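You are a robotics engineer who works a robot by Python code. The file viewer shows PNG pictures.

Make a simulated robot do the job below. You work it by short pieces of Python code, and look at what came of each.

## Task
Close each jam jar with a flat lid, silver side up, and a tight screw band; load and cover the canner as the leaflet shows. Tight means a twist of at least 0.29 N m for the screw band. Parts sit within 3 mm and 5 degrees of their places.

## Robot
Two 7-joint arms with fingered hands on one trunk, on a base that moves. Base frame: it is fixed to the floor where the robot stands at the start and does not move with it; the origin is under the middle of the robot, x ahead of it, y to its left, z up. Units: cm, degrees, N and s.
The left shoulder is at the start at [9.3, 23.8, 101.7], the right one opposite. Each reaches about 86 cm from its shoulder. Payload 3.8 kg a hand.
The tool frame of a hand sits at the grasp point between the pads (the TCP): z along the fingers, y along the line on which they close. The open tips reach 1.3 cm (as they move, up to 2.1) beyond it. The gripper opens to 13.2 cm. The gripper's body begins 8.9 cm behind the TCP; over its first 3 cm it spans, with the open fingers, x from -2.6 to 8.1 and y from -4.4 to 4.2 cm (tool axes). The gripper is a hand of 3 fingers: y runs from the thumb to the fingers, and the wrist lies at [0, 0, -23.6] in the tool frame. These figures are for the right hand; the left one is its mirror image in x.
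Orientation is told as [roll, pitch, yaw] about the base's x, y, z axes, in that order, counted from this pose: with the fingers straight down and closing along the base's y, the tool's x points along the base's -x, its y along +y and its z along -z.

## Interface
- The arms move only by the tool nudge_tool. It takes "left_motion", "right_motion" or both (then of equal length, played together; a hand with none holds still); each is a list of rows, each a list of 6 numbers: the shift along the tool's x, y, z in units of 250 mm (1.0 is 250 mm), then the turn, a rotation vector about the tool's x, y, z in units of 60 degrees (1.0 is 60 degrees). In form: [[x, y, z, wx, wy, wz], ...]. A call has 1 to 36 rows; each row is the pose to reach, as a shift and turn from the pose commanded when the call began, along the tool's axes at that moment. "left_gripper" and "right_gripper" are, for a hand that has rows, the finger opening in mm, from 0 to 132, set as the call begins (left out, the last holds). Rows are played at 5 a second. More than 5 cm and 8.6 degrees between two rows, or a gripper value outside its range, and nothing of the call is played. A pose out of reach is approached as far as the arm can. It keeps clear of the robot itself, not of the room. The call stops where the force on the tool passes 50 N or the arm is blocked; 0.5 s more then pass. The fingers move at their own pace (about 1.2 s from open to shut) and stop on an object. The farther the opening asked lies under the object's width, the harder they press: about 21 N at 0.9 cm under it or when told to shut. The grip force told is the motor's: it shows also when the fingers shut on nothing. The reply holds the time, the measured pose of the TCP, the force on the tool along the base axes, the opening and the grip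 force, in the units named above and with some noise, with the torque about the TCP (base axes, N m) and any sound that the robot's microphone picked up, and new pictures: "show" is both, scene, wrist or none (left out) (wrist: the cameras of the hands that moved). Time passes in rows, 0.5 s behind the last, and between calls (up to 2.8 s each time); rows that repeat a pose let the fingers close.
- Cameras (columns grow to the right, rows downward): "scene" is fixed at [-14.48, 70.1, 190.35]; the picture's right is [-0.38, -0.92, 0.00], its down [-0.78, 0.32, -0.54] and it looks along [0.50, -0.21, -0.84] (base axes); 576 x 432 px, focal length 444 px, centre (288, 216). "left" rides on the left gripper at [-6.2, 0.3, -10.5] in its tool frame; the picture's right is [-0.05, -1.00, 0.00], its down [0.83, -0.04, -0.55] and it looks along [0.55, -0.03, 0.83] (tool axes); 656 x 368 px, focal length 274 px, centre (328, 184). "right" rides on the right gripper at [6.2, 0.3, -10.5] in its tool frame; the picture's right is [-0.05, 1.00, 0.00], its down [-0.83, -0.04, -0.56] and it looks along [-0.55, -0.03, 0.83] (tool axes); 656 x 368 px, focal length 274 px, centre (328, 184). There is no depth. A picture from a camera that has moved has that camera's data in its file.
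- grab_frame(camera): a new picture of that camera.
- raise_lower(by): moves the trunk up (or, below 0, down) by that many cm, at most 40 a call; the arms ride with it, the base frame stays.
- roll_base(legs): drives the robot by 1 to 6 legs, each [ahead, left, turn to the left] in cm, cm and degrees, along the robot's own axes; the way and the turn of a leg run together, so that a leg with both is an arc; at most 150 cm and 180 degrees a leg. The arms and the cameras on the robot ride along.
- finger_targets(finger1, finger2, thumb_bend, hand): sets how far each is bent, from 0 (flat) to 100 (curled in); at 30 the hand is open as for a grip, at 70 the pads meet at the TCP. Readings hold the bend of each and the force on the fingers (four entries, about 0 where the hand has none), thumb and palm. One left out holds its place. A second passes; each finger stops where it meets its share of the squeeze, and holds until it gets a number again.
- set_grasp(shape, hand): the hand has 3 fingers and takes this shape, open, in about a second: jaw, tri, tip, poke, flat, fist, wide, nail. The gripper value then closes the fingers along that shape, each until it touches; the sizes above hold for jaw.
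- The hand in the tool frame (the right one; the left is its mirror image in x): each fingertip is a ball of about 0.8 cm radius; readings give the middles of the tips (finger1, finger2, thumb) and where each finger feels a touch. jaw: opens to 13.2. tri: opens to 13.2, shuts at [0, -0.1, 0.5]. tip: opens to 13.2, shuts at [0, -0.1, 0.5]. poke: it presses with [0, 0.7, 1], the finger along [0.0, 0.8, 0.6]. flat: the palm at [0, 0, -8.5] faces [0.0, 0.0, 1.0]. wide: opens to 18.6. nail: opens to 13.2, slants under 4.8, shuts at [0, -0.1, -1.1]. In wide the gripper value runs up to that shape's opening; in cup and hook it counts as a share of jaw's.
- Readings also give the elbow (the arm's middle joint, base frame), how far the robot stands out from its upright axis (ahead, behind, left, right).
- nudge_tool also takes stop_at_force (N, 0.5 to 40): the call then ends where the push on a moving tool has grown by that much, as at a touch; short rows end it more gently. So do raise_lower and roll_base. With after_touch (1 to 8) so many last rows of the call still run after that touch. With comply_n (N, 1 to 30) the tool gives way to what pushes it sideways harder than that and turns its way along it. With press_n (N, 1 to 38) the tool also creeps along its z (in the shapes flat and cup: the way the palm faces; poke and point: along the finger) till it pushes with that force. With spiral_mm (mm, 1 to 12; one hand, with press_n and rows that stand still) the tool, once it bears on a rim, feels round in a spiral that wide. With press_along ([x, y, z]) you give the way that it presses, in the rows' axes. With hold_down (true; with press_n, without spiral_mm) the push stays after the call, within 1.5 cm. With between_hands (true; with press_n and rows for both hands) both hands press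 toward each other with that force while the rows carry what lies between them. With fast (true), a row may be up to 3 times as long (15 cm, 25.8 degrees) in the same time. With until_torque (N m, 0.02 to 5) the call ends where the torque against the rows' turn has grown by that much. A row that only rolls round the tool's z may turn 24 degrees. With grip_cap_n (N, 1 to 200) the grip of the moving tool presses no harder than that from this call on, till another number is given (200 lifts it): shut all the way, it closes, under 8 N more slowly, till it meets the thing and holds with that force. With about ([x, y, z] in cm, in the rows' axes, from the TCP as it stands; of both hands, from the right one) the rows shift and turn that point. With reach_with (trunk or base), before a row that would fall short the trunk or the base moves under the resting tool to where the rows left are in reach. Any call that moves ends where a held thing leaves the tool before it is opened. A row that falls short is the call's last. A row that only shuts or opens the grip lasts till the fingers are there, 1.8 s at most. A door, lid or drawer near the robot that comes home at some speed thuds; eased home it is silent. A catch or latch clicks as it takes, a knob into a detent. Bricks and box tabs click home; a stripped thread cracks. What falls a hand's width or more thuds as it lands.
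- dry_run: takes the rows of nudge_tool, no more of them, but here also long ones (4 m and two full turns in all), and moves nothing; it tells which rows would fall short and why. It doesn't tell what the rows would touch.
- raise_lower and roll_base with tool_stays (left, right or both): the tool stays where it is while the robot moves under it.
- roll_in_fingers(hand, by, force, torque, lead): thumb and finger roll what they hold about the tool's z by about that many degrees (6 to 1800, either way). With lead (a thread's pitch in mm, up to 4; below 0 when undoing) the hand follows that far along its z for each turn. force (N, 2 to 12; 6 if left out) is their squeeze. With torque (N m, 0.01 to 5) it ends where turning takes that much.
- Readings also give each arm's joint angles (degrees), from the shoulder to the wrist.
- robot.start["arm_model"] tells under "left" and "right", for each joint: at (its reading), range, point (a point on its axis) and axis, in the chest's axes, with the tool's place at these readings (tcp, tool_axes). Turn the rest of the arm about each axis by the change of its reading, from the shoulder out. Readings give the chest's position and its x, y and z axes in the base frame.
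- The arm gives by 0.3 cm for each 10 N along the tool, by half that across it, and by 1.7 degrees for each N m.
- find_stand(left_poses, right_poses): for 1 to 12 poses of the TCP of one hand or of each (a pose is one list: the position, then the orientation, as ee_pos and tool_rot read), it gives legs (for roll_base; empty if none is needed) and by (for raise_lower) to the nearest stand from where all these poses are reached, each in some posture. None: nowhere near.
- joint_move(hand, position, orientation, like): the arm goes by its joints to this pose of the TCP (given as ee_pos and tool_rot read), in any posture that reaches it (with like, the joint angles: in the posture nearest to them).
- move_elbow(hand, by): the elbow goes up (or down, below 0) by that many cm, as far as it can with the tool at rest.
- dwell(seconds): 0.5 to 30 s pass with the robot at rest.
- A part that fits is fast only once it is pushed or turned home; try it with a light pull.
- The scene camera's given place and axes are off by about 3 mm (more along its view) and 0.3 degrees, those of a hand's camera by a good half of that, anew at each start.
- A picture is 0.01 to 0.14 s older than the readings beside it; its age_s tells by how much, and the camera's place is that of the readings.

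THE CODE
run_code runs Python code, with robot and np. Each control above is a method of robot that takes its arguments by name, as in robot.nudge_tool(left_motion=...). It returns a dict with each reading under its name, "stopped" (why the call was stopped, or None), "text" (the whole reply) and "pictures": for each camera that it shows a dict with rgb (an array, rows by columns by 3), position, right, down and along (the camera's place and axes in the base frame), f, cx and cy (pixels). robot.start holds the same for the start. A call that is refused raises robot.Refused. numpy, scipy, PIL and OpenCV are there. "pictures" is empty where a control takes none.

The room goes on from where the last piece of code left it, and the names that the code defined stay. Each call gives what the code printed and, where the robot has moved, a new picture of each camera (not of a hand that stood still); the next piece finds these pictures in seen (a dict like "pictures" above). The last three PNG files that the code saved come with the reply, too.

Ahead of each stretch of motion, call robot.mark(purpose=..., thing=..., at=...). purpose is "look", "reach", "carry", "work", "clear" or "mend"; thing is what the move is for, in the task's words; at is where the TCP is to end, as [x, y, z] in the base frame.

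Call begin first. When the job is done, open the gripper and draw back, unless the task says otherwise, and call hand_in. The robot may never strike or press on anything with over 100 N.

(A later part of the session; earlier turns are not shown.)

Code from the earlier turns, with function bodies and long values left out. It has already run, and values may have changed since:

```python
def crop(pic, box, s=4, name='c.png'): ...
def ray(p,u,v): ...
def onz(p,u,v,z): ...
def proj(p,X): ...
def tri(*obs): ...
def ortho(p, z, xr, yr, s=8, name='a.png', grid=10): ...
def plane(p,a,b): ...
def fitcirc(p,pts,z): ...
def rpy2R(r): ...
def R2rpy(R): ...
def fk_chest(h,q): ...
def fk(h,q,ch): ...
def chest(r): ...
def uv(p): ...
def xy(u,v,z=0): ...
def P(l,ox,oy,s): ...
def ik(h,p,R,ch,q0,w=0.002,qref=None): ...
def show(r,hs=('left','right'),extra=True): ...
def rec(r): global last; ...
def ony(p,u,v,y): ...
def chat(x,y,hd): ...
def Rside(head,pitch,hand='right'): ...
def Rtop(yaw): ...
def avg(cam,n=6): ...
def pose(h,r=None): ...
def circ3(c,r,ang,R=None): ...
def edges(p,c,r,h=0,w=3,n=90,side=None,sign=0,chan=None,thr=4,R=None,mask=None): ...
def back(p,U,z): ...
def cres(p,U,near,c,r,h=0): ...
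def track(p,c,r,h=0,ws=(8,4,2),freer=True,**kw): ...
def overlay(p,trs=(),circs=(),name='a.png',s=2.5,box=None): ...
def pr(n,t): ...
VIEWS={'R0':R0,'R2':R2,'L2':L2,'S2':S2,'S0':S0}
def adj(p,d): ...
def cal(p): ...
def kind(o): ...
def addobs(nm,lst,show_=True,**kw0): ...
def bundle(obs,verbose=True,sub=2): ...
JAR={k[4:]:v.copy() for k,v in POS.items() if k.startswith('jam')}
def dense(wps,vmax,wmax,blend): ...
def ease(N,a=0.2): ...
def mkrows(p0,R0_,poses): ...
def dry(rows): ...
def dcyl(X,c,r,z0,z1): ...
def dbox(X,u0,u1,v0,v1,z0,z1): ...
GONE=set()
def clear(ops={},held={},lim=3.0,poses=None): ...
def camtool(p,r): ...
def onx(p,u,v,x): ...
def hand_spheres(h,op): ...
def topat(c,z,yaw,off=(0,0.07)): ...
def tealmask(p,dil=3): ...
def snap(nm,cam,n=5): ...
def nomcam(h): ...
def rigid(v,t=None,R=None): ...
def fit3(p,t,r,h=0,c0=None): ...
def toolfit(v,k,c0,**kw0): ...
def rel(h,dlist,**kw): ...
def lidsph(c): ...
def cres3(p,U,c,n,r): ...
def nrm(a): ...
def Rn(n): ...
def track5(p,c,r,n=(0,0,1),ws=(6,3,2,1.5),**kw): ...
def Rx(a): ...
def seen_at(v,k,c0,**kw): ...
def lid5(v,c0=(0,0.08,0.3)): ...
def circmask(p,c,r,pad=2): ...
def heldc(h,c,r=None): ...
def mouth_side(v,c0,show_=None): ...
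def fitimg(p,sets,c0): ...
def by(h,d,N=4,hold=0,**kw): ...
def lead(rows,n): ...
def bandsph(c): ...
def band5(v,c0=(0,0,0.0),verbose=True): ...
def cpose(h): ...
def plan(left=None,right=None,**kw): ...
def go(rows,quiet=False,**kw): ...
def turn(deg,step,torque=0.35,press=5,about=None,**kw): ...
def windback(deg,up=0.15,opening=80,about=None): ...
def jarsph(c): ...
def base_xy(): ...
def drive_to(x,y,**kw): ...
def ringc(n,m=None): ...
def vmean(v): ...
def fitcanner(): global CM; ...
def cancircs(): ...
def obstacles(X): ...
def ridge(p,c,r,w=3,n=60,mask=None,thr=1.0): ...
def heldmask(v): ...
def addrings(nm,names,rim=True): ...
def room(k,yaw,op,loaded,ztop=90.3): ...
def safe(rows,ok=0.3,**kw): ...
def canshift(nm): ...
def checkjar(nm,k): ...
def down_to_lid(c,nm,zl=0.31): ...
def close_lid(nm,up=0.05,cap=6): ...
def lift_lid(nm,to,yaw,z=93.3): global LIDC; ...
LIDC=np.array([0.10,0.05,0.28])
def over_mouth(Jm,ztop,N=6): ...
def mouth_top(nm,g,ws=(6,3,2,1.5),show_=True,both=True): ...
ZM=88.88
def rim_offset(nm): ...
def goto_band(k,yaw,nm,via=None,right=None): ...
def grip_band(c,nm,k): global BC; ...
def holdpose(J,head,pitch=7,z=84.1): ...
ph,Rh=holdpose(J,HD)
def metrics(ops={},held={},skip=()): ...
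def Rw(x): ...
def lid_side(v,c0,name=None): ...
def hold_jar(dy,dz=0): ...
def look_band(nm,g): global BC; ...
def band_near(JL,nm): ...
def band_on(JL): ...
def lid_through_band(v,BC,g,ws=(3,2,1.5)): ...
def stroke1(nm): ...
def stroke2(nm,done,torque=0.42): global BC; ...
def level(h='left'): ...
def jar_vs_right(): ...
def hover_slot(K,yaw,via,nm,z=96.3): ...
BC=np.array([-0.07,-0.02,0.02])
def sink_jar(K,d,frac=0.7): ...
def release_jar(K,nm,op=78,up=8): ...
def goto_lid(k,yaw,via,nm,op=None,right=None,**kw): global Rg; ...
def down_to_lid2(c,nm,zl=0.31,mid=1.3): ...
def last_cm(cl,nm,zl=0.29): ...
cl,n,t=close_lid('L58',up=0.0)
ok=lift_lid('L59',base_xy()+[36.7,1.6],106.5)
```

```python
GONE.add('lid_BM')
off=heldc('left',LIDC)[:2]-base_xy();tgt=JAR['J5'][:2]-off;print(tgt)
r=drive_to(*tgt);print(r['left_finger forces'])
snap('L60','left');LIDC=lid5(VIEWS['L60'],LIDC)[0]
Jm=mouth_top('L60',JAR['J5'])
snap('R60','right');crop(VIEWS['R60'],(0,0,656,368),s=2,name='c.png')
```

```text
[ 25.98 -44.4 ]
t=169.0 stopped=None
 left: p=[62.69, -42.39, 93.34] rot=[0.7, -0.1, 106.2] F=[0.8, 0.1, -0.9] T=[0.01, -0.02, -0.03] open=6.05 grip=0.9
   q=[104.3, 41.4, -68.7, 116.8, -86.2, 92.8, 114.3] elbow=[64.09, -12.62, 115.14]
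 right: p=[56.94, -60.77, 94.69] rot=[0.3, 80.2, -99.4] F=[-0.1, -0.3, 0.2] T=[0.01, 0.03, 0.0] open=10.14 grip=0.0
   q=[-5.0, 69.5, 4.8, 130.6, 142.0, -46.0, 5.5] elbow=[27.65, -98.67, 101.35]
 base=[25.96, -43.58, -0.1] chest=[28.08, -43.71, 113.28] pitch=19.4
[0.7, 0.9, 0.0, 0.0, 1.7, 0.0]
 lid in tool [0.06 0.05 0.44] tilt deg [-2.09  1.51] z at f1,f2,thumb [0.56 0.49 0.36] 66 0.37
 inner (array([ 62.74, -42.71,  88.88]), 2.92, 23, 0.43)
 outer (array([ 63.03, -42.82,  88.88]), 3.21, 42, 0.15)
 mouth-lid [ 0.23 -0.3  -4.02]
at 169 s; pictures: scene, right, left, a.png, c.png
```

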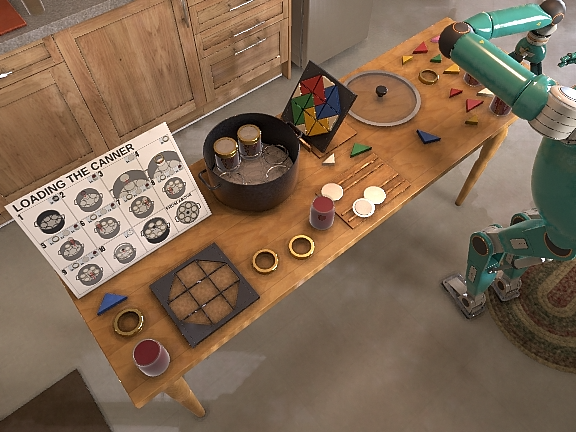

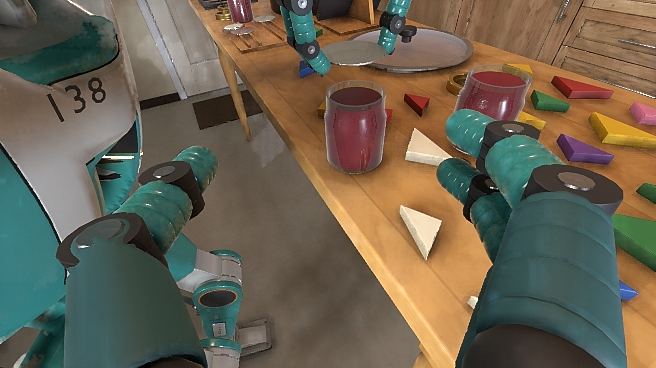

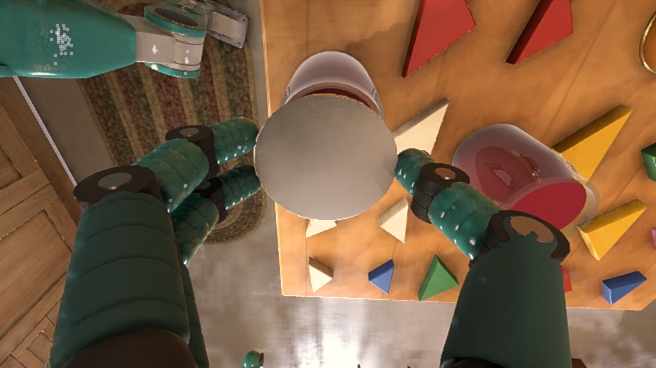

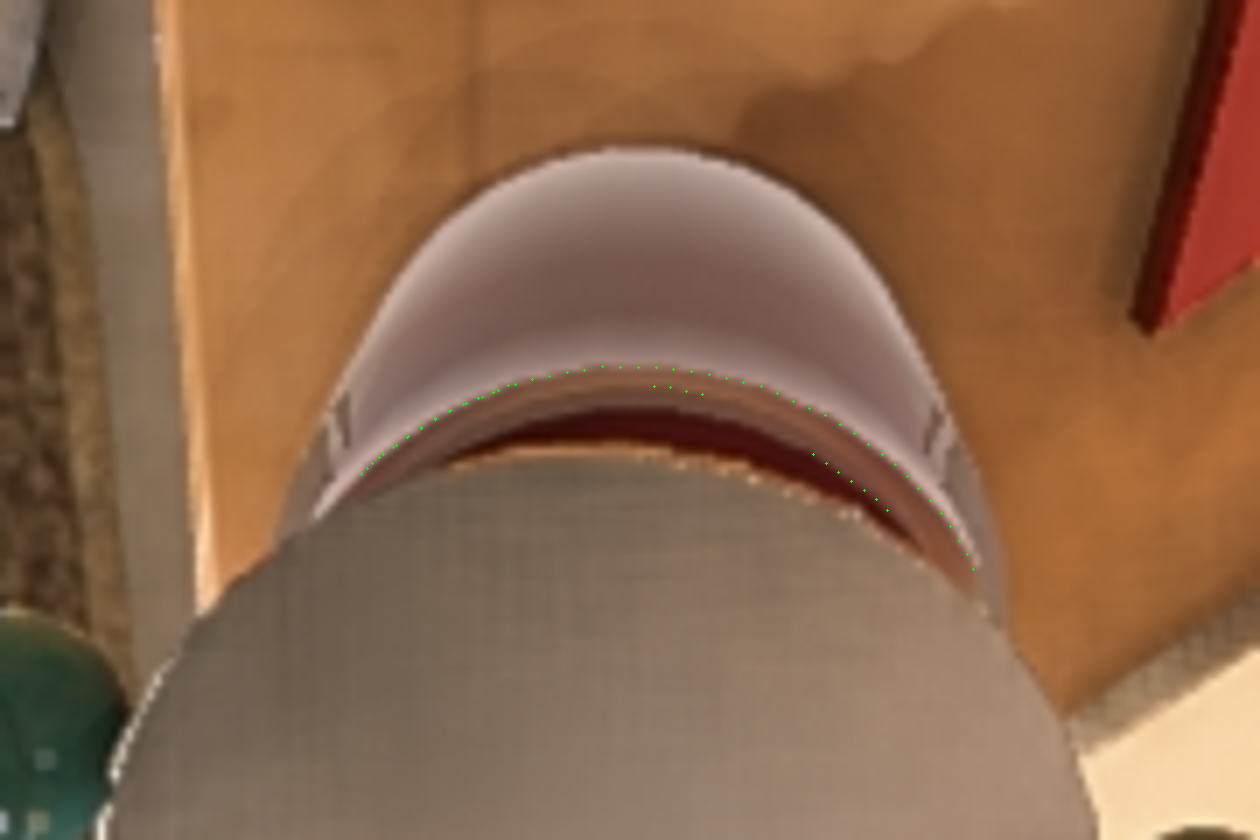

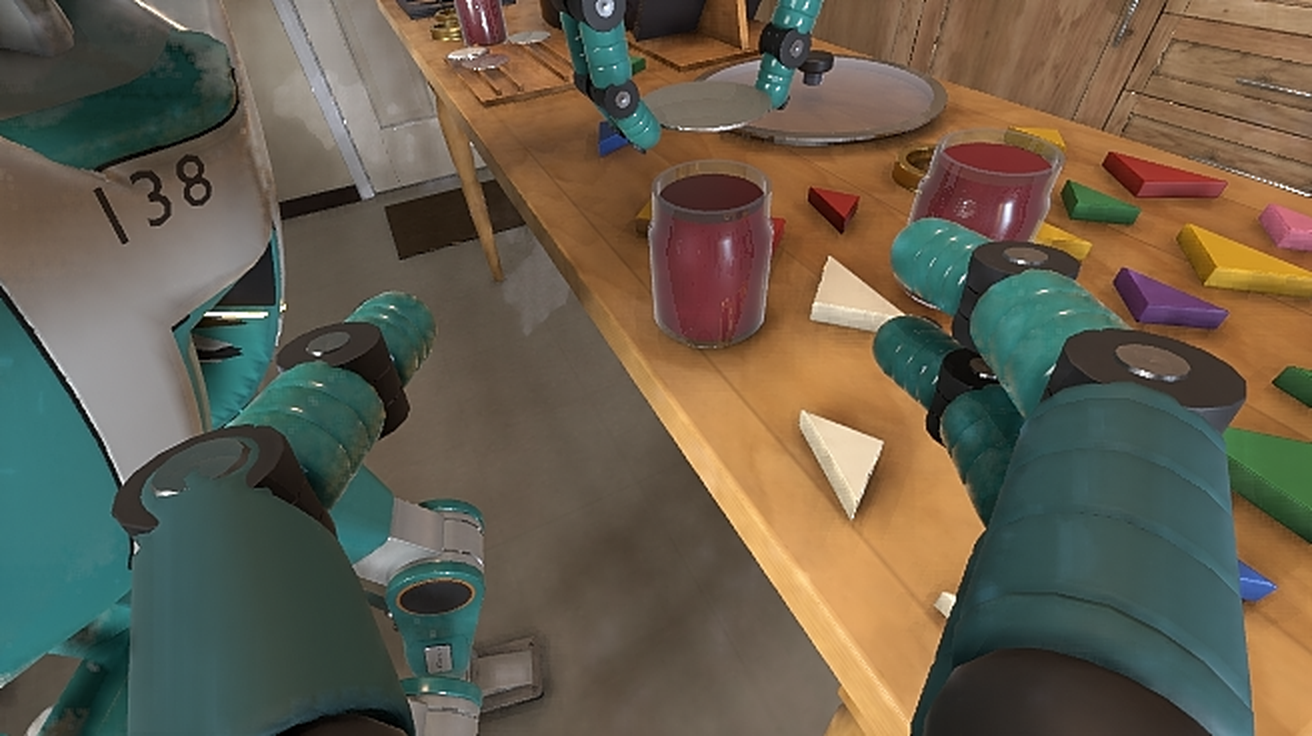

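```python
LIDC=np.array([0.08,0.01,0.35])
Jm=mouth_top('L60',[63.03,-42.82],ws=(2,1.5),both=False,show_=False)
ms=mouth_side(VIEWS['R60'],np.r_[Jm[:2],ZM],show_='b.png')
lid_side(VIEWS['R60'],heldc('left',LIDC));print(heldc('left',LIDC))
overlay(rigid(VIEWS['L60']),[],[(np.r_[JAR['J6'][:2],ZM],3.21),(np.r_[JAR['J6'][:2],ZM],2.92),(np.r_[JAR['J6'][:2],80.5],3.55)],box=(430,100,630,260),s=6,name='a.png')
overlay(rigid(VIEWS['R60']),[],[(np.r_[JAR['J6'][:2],ZM],3.21),(np.r_[JAR['J6'][:2],ZM],2.92),(np.r_[Jm[:2],ZM],3.21)],box=(310,40,560,180),s=6,name='c.png')
```

```text
outer (array([ 63.03, -42.82,  88.88]), 3.21, 43, 0.16)
 mouth-lid [ 0.33 -0.35 -4.11]
 mouth (side view) [ 63.06 -42.53  88.77] med 0.19
 lid (side view) [ 62.32 -44.95  93.78] 0.38 in tool [ 1.91  2.64 16.42]
[ 62.7  -42.47  92.99]
at 169 s; pictures: b.png, a.png, c.png
```

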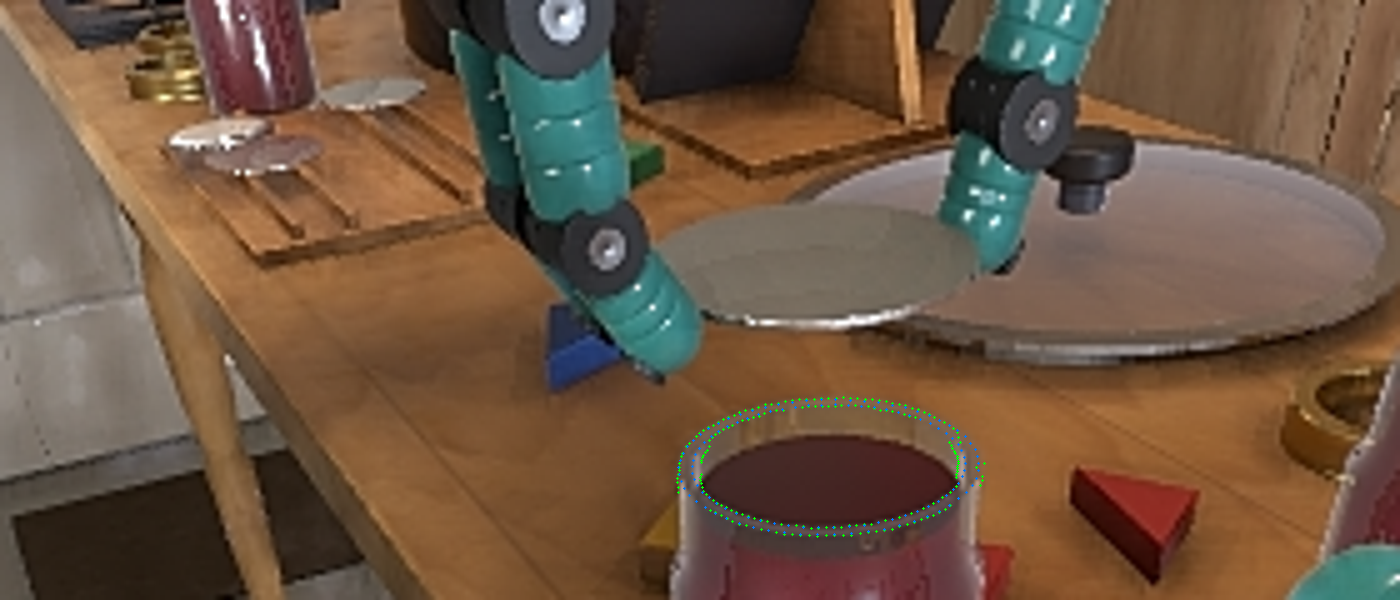

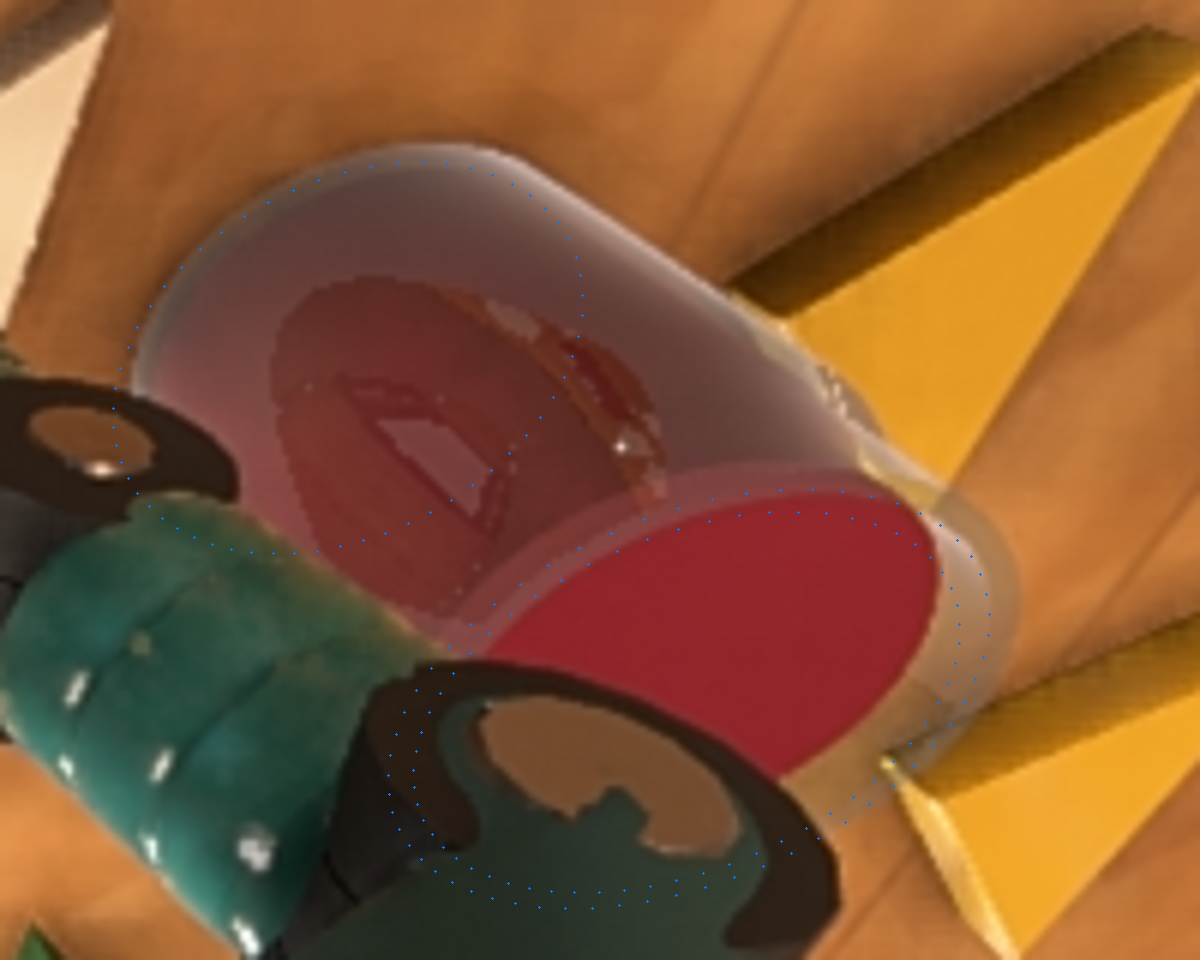

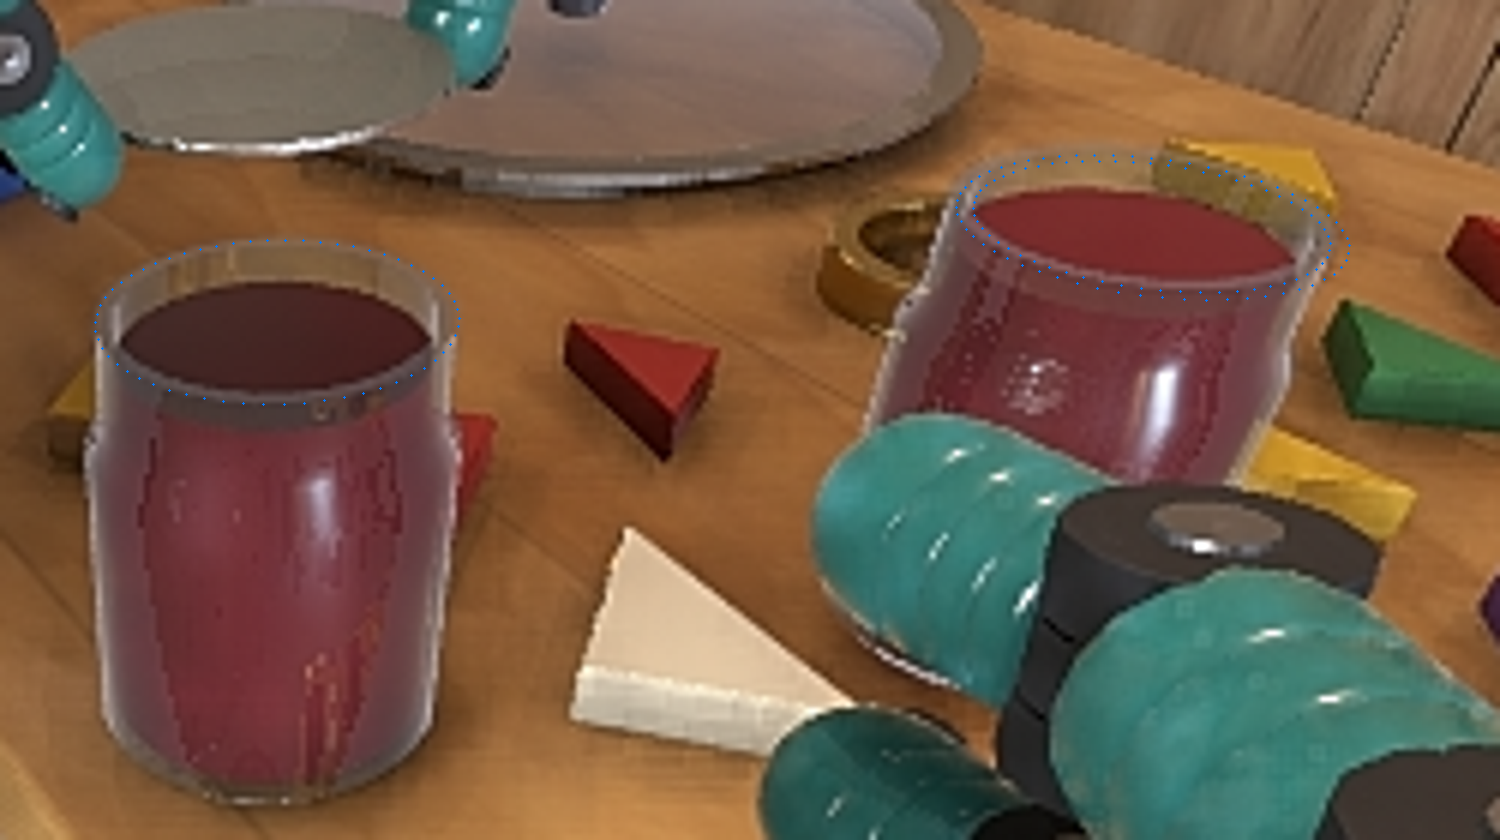

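```python
JAR['J6']=np.array([79.45,-43.35,ZM])
Jm=np.array([63.03,-42.8,ZM]);JAR['J5']=Jm.copy()
r=over_mouth(Jm,89.9);snap('L61','left');lid5(VIEWS['L61'],LIDC)
J2_=mouth_top('L61',Jm,ws=(4,3,2,1.5),both=False);print(heldc('left',LIDC))
```

```text
t=170.5 stopped=None
 left: p=[63.07, -42.78, 90.26] rot=[0.7, 0.0, 106.4] F=[-0.4, 0.3, -0.3] T=[0.0, -0.01, 0.04] open=6.05 grip=0.7
   q=[101.6, 40.2, -71.2, 115.9, -90.2, 90.8, 113.7] elbow=[64.15, -12.61, 113.14]
  extra {'left_touch': [[-0.88, 3.16, 0.44], [0.99, 3.22, 0.55], [0.08, -3.22, 0.37]], "left joints allow a turn about the tool's z of": [280.0, -60.0]}
[0.8, 0.9, 0.0, 0.0, 1.6, 0.0]
 lid in tool [0.06 0.04 0.38] tilt deg [-0.72  1.39] z at f1,f2,thumb [0.47 0.44 0.3 ] 70 0.37
 outer (array([ 63.  , -42.88,  88.88]), 3.21, 30, 0.17)
 mouth-lid [-0.07 -0.02 -1.03]
[ 63.08 -42.86  89.91]
at 171 s; pictures: scene, left, a.png
```

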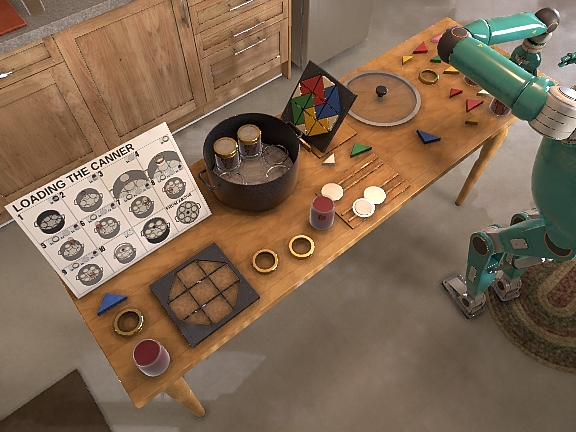

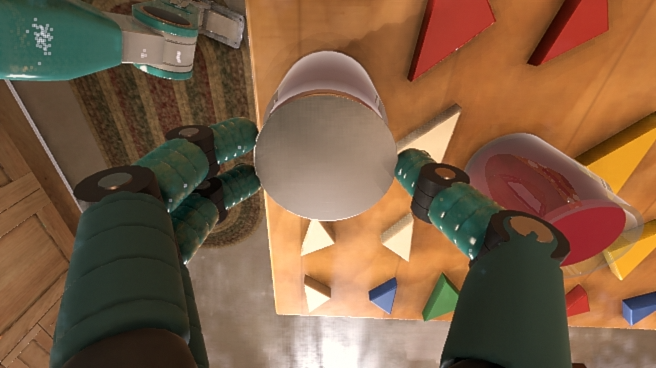

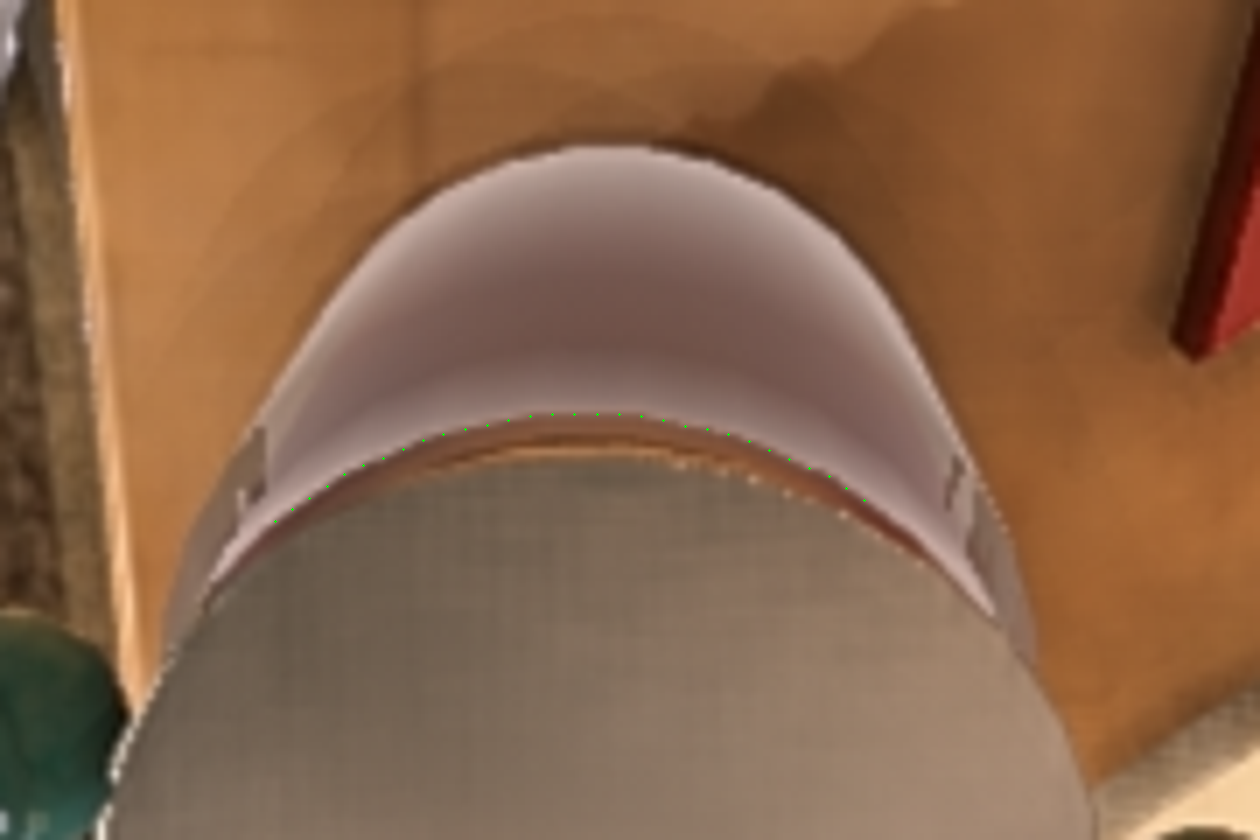

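```python
r=by('left',[-0.05,0.0,-0.86],N=4);print(r['left_finger forces'],heldc('left',LIDC))
snap('L62','left');lid5(VIEWS['L62'],LIDC);d=rim_offset('L62')
snap('R62','right');overlay(rigid(VIEWS['R62']),[],[],box=(300,50,420,130),s=10,name='c.png')
```

```text
t=171.6 stopped=None
 left: p=[62.84, -42.82, 89.42] rot=[0.7, 0.1, 106.4] F=[0.4, 0.4, 0.8] T=[0.0, -0.03, -0.01] open=6.07 grip=0.8
   q=[100.8, 39.8, -71.9, 116.0, -91.4, 90.3, 113.9] elbow=[64.18, -12.69, 113.27]
  extra {'left_touch': [[-0.95, 3.1, 0.48], [1.09, 3.17, 0.52], [0.06, -3.12, 0.3]], "left joints allow a turn about the tool's z of": [280.0, -60.0]}
[0.6, 0.7, 0.0, 0.1, 1.9, 0.0] [ 62.85 -42.9   89.07]
 lid in tool [ 0.08 -0.    0.29] tilt deg [0.92 0.65] z at f1,f2,thumb [0.31 0.34 0.25] 57 0.33
 outer (array([ 62.87, -42.81,  88.88]), 3.21, 23, 0.2)
 mouth-lid [ 0.03  0.09 -0.19]
at 172 s; pictures: scene, left, a.png, c.png
```

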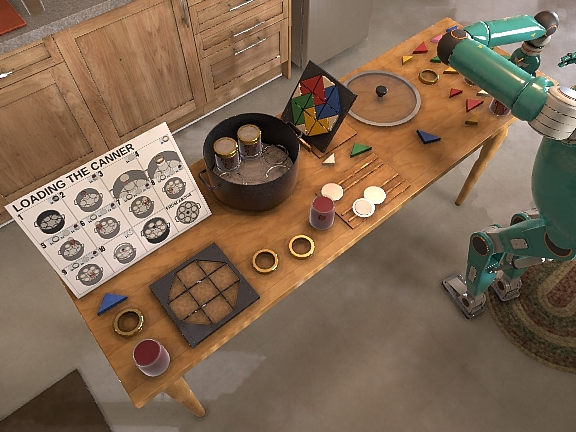

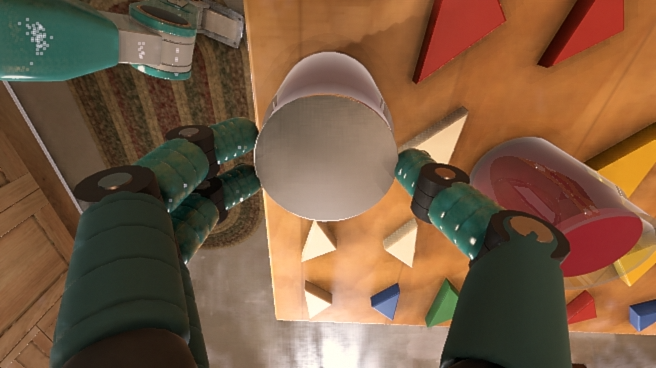

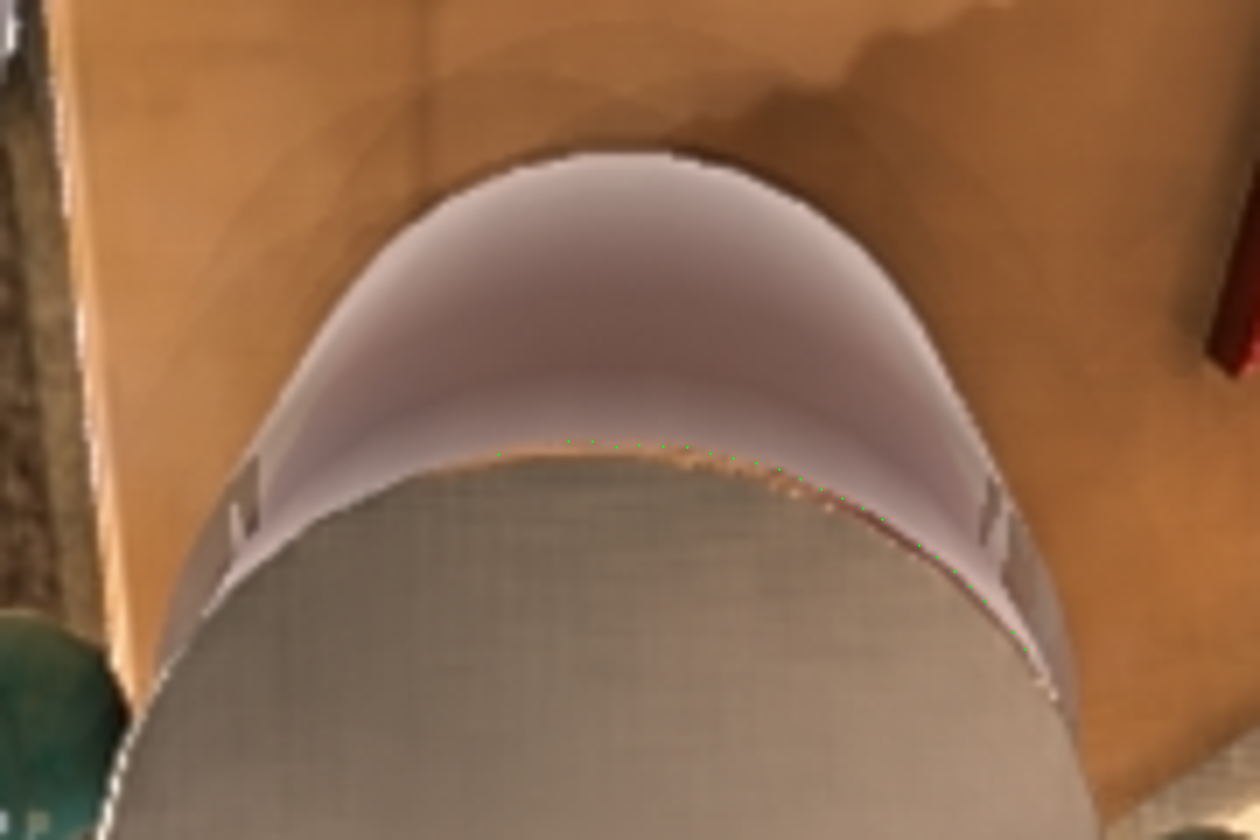

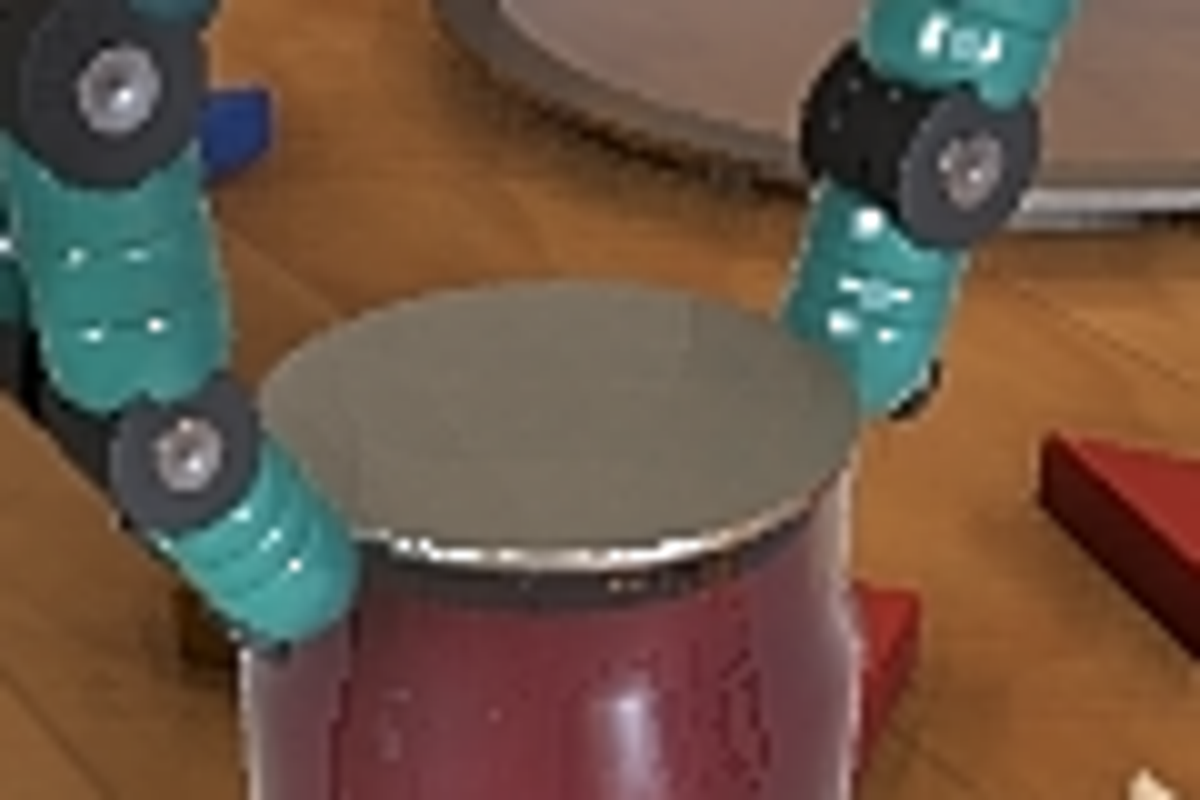

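```python
r=by('left',[0.1,0.03,-0.05],N=2);print(r['left_finger forces'],heldc('left',LIDC))
snap('L63','left');lid5(VIEWS['L63'],LIDC);d=rim_offset('L63')
```

```text
t=172.2 stopped=None
 left: p=[62.9, -42.98, 89.36] rot=[0.7, 0.1, 106.4] F=[0.2, 0.0, 0.8] T=[0.02, -0.03, 0.01] open=6.07 grip=1.1
   q=[100.8, 39.8, -72.0, 116.0, -91.5, 90.2, 113.9] elbow=[63.8, -12.95, 112.79]
  extra {'left_touch': [[-0.88, 3.13, 0.4], [0.99, 3.2, 0.38], [0.09, -3.18, 0.25]], "left joints allow a turn about the tool's z of": [280.0, -60.0]}
[0.4, 0.7, 0.0, 0.1, 1.5, 0.1] [ 62.91 -43.06  89.01]
 lid in tool [0.07 0.01 0.2 ] tilt deg [1.17 0.8 ] z at f1,f2,thumb [0.23 0.27 0.16] 58 0.34
 outer (array([ 62.93, -42.97,  88.88]), 3.21, 17, 0.16)
 mouth-lid [ 0.02  0.09 -0.13]
at 172 s; pictures: scene, a.png
```

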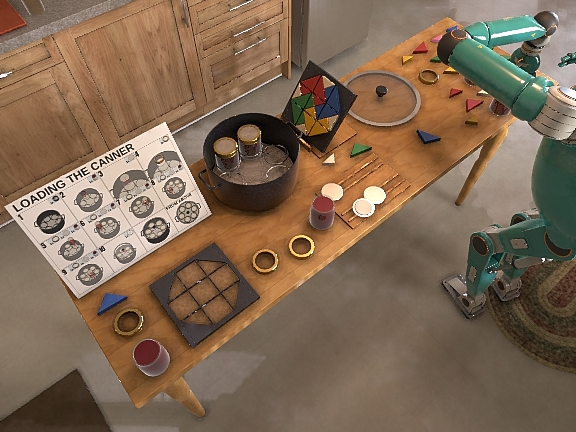

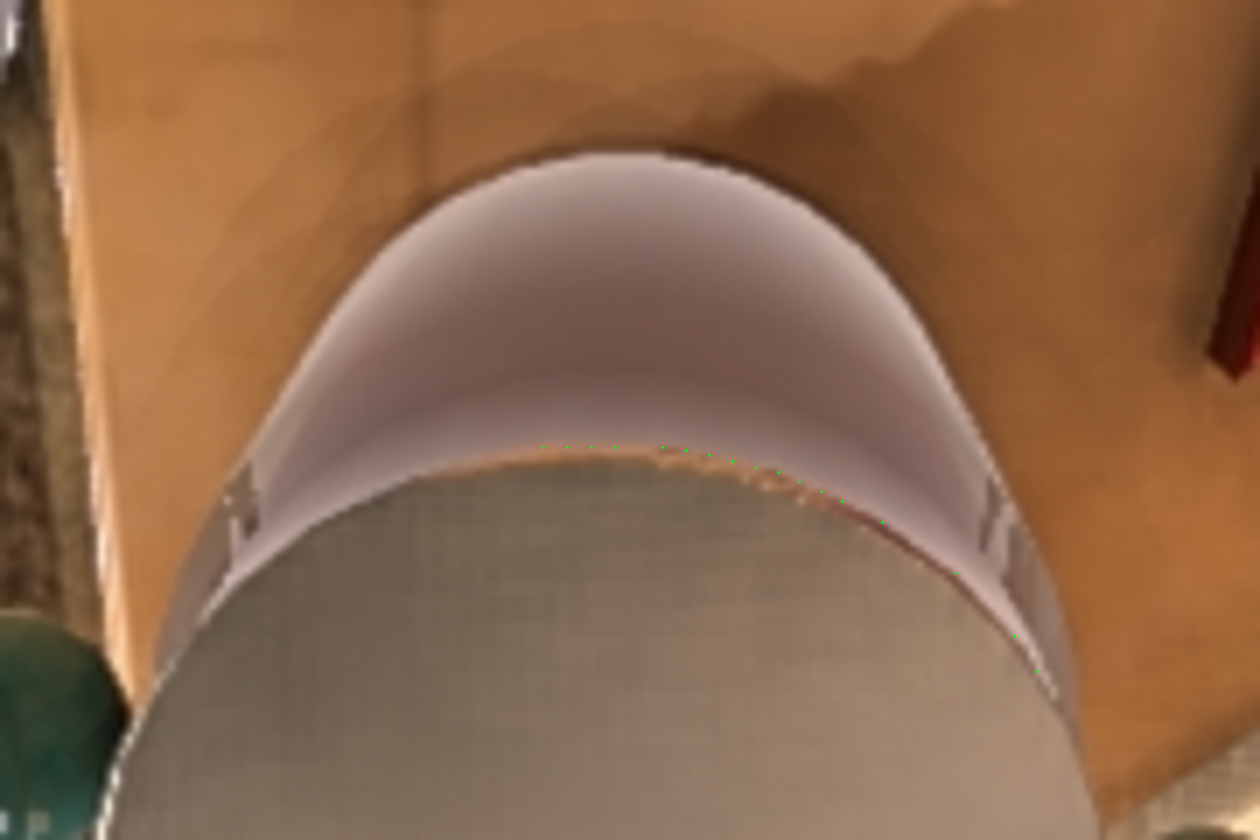

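```python
c,t=goto_band('B6',112,'L64')
overlay(rigid(VIEWS['L64']),[t],s=2)
snap('R64','right');lid_side(VIEWS['R64'],np.r_[Jm[:2],89.07]);overlay(rigid(VIEWS['R64']),[],[(np.r_[Jm[:2],89.07],3.255)],box=(300,50,420,130),s=10,name='c.png')
```

```text
clear left {'J5': (0.5, 1)}
 hands apart 13.0 1
t=177.0 stopped=None
 left: p=[86.39, -28.47, 85.71] rot=[-0.1, -0.2, 111.9] F=[-0.7, 0.5, 0.5] T=[-0.01, -0.01, 0.0] open=8.24 grip=0.1
   q=[96.2, 44.2, -71.2, 68.4, -93.7, 86.6, 66.5] elbow=[62.99, -10.0, 111.02]
  extra {"left joints allow a turn about the tool's z of": [230.0, -100.0]}
 seen hole [ 86.63 -28.81  81.52] map [ 86.41 -28.78  81.37] rms 0.14 90
 lid (side view) [ 62.85 -43.36  89.21] 0.32 in tool [-2.23  2.82 18.84]
at 177 s; pictures: scene, left, a.png, c.png
```

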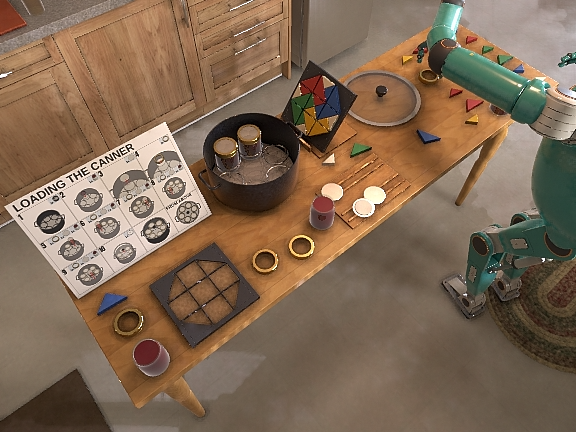

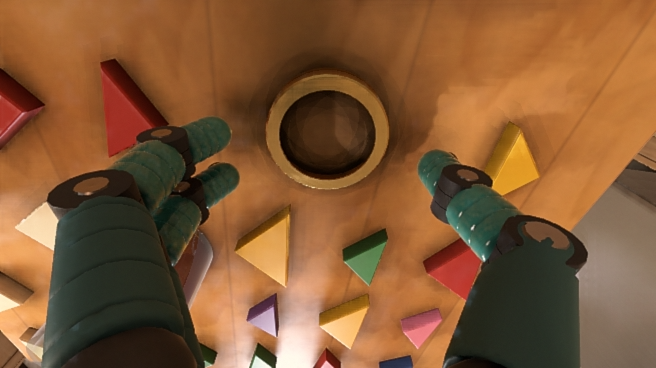

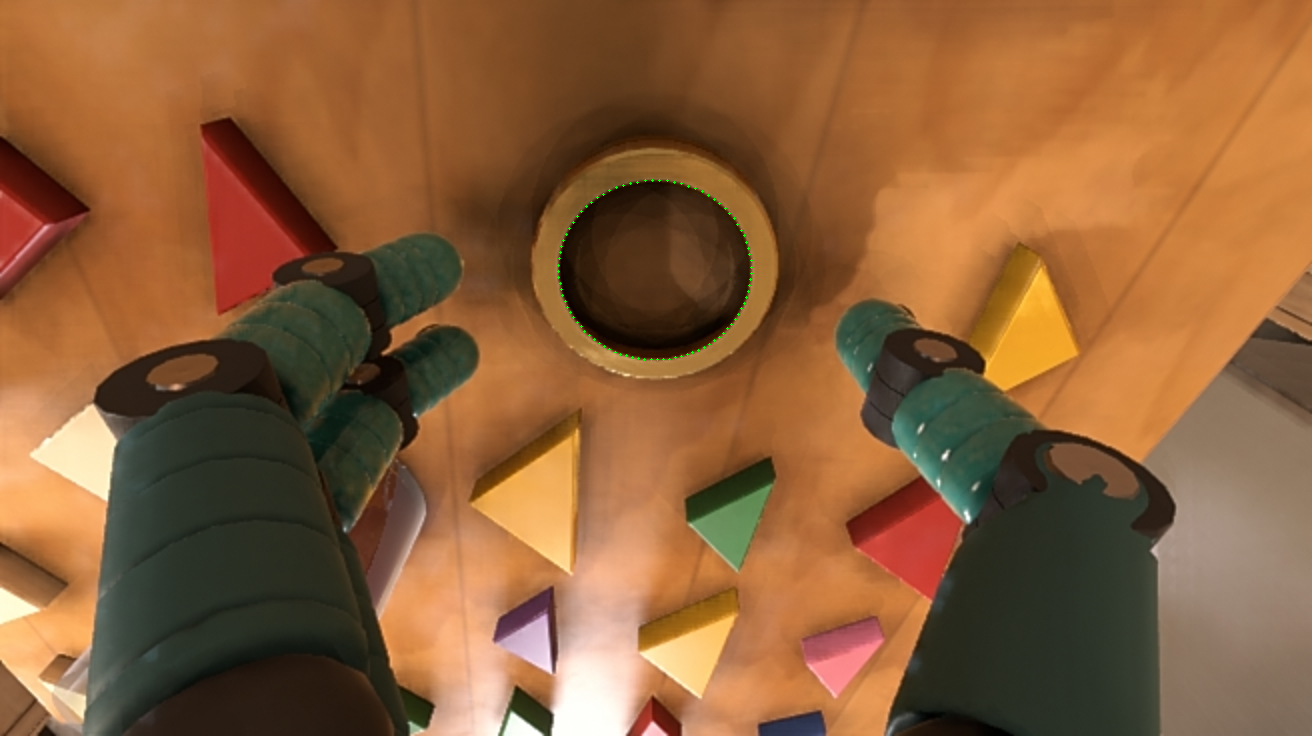

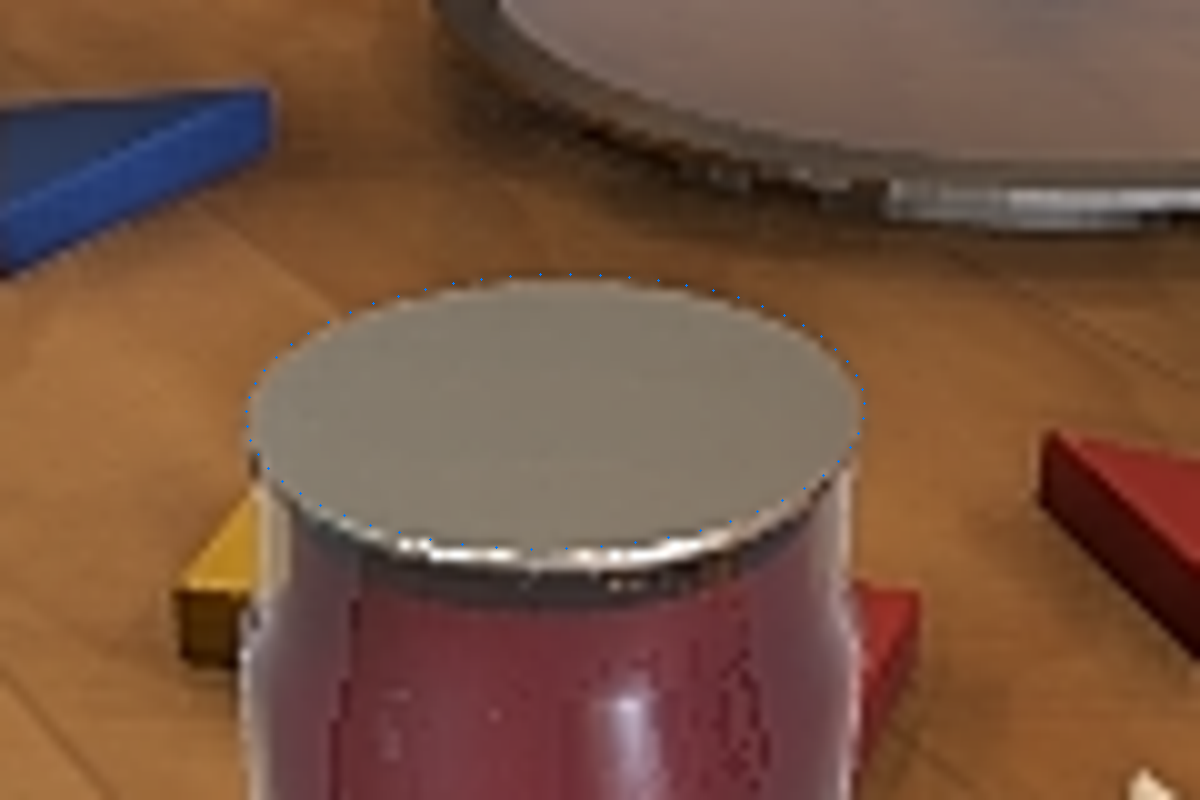

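```python
c[2]=81.46
t=grip_band(c,'L65','B6');print(BC)
```

```text
clear left {'table': (0.2, 6), 'B6': (0.5, 5)}
 hands apart 33.1 1
t=178.5 stopped=None
 left: p=[86.56, -28.95, 81.51] rot=[0.0, -0.2, 112.0] F=[0.1, 0.7, 1.9] T=[-0.03, 0.07, -0.01] open=8.23 grip=0.0
   q=[93.3, 41.4, -72.4, 65.0, -95.6, 82.8, 65.3] elbow=[63.28, -10.94, 109.18]
  extra {'left_touch': [None, [1.26, 5.18, 1.46], None], "left joints allow a turn about the tool's z of": [230.0, -110.0]}
[0.0, 1.0, 0.1, 0.1, 0.0, 0.2]
t=179.6 stopped=None
 left: p=[86.56, -28.98, 81.48] rot=[-0.1, -0.2, 112.0] F=[0.3, -0.6, 0.4] T=[-0.01, 0.01, 0.01] open=6.34 grip=21.1
   q=[93.3, 41.4, -72.5, 65.0, -95.6, 82.8, 65.4] elbow=[63.28, -10.94, 109.18]
  extra {'left_mean force': [-0.1, -0.15, 0.9], 'left_touch': [[-0.86, 3.46, 0.55], [1.05, 3.49, 0.68], [0.02, -3.52, 0.4]], 'right_mean force': [-0.11, -0.07, -0.03], "left joints allow a turn about the tool's z of": [230.0, -110.0]}
[[-1.19, 3.82, 0.52], [1.21, 3.87, 0.48], [0.03, -4.03, 0.43]] [10.2, 9.2, 0.0, 0.1, 18.6, 0.0]
 band in tool [-0.03 -0.07 -0.03] tilt deg [-1.39  0.11] 90 0.16 | level fit [-0.07 -0.06 -0.12] 0.37
[-0.03 -0.07 -0.03]
at 180 s; pictures: scene, left
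```

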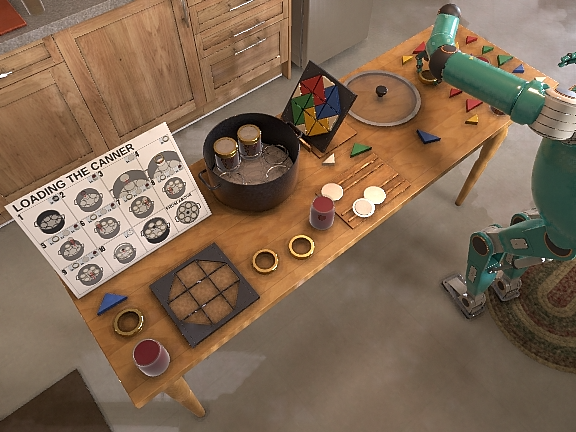

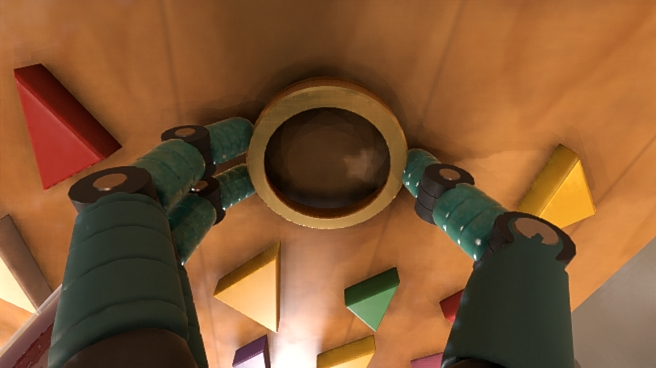

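```python
def band_to(J,Y0,head,zh=84.1,lvia=None,rvia=None,run=True,pitch=7):
    global ph,Rh
    p0,Rc=cpose('left');y0=R2rpy(Rc)[2]
    lv=lvia if lvia is not None else [(np.r_[p0[:2],93.0],Rtop(y0+(Y0-y0)*.3))]
    right=None
    if head is not None:
        ph,Rh=holdpose(J,head,pitch,zh)
        right=(rvia or [])+[(ph-5.2*Rh[:,2]+[0,0,0.6],Rh),(ph,Rh)]
    rows=plan(left=lv+[topat(J,92.4,Y0,BC[:2])],right=right,vmax=2.8,blend=1.0)
    ok=safe(rows,held={'left':bandsph(BC)});return rows,ok
rows,ok=band_to(Jm,157,80);print(ok,len(rows['left_motion']))
print({k:round(v,1) for k,v in metrics(held={'left':bandsph(BC)}).items() if v<3 or k[1]=='wrist'})
```

```text
clear left {'table': (0.9, 1), 'J5': (1.7, 16), 'J6': (2.9, 10)}
 clear right {'table': (2.1, 17), 'J5': (1.1, 17)}
 hands apart 2.5 17
True 17
{('left', 'table'): np.float64(0.9), ('left', 'J5'): np.float64(1.7), ('left', 'J6'): np.float64(2.9), ('left', 'wrist'): np.float64(39.0), ('right', 'table'): np.float64(2.1), ('right', 'J5'): np.float64(1.1), ('right', 'wrist'): np.float64(31.5), 'apart': np.float64(2.5)}
at 180 s; pictures: scene
```

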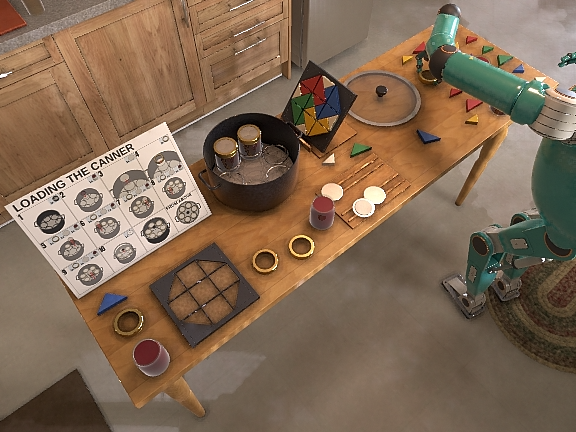

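```python
robot.mark(purpose='carry',thing='screw band',at=[63.0,-42.8,90.0])
r=go(rows)
snap('R66','right');cl=lid_side(VIEWS['R66'],np.r_[Jm[:2],89.07],name='b.png')
JL=look_band('L66',Jm);print(Rh.T@(JL-pose('right')[0]))
```

```text
t=183.5 stopped=None
 left: p=[63.08, -42.76, 92.39] rot=[0.2, 0.1, 157.2] F=[-0.1, 0.0, -0.2] T=[0.02, 0.02, 0.02] open=6.28 grip=20.6
   q=[103.6, 40.7, -69.6, 116.1, -88.0, 92.2, 164.8] elbow=[63.98, -12.9, 114.73]
 right: p=[63.04, -43.37, 84.33] rot=[-1.1, 82.8, -100.7] F=[1.1, -0.8, -0.2] T=[-0.01, -0.01, 0.01] open=10.14 grip=0.1
   q=[28.9, 47.7, -39.0, 116.3, 115.7, -27.7, 13.3] elbow=[39.87, -89.07, 89.65]
  extra {'left_touch': [[-0.96, 3.37, 0.45], [1.05, 3.36, 0.53], [-0.01, -3.55, 0.43]], "left joints allow a turn about the tool's z of": [330.0, -10.0], "right joints allow a turn about the tool's z of": [200.0, -190.0]}
 lid (side view) [ 62.96 -42.8   89.03] 0.12 in tool [ 4.73 -0.19 -0.05]
 band in tool [-0.05 -0.07 -0.07] tilt deg [-1.02  0.62] 77 0.27 | level fit [-0.08 -0.07 -0.14] 0.41
 lid on jar (array([ 62.79, -42.89,  89.08]), 3.255, 58, 0.31)
 lid-band [-0.28 -0.21 -3.38]
[ 4.77 -0.33 -0.15]
at 183 s; pictures: scene, right, left, b.png, a.png
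```

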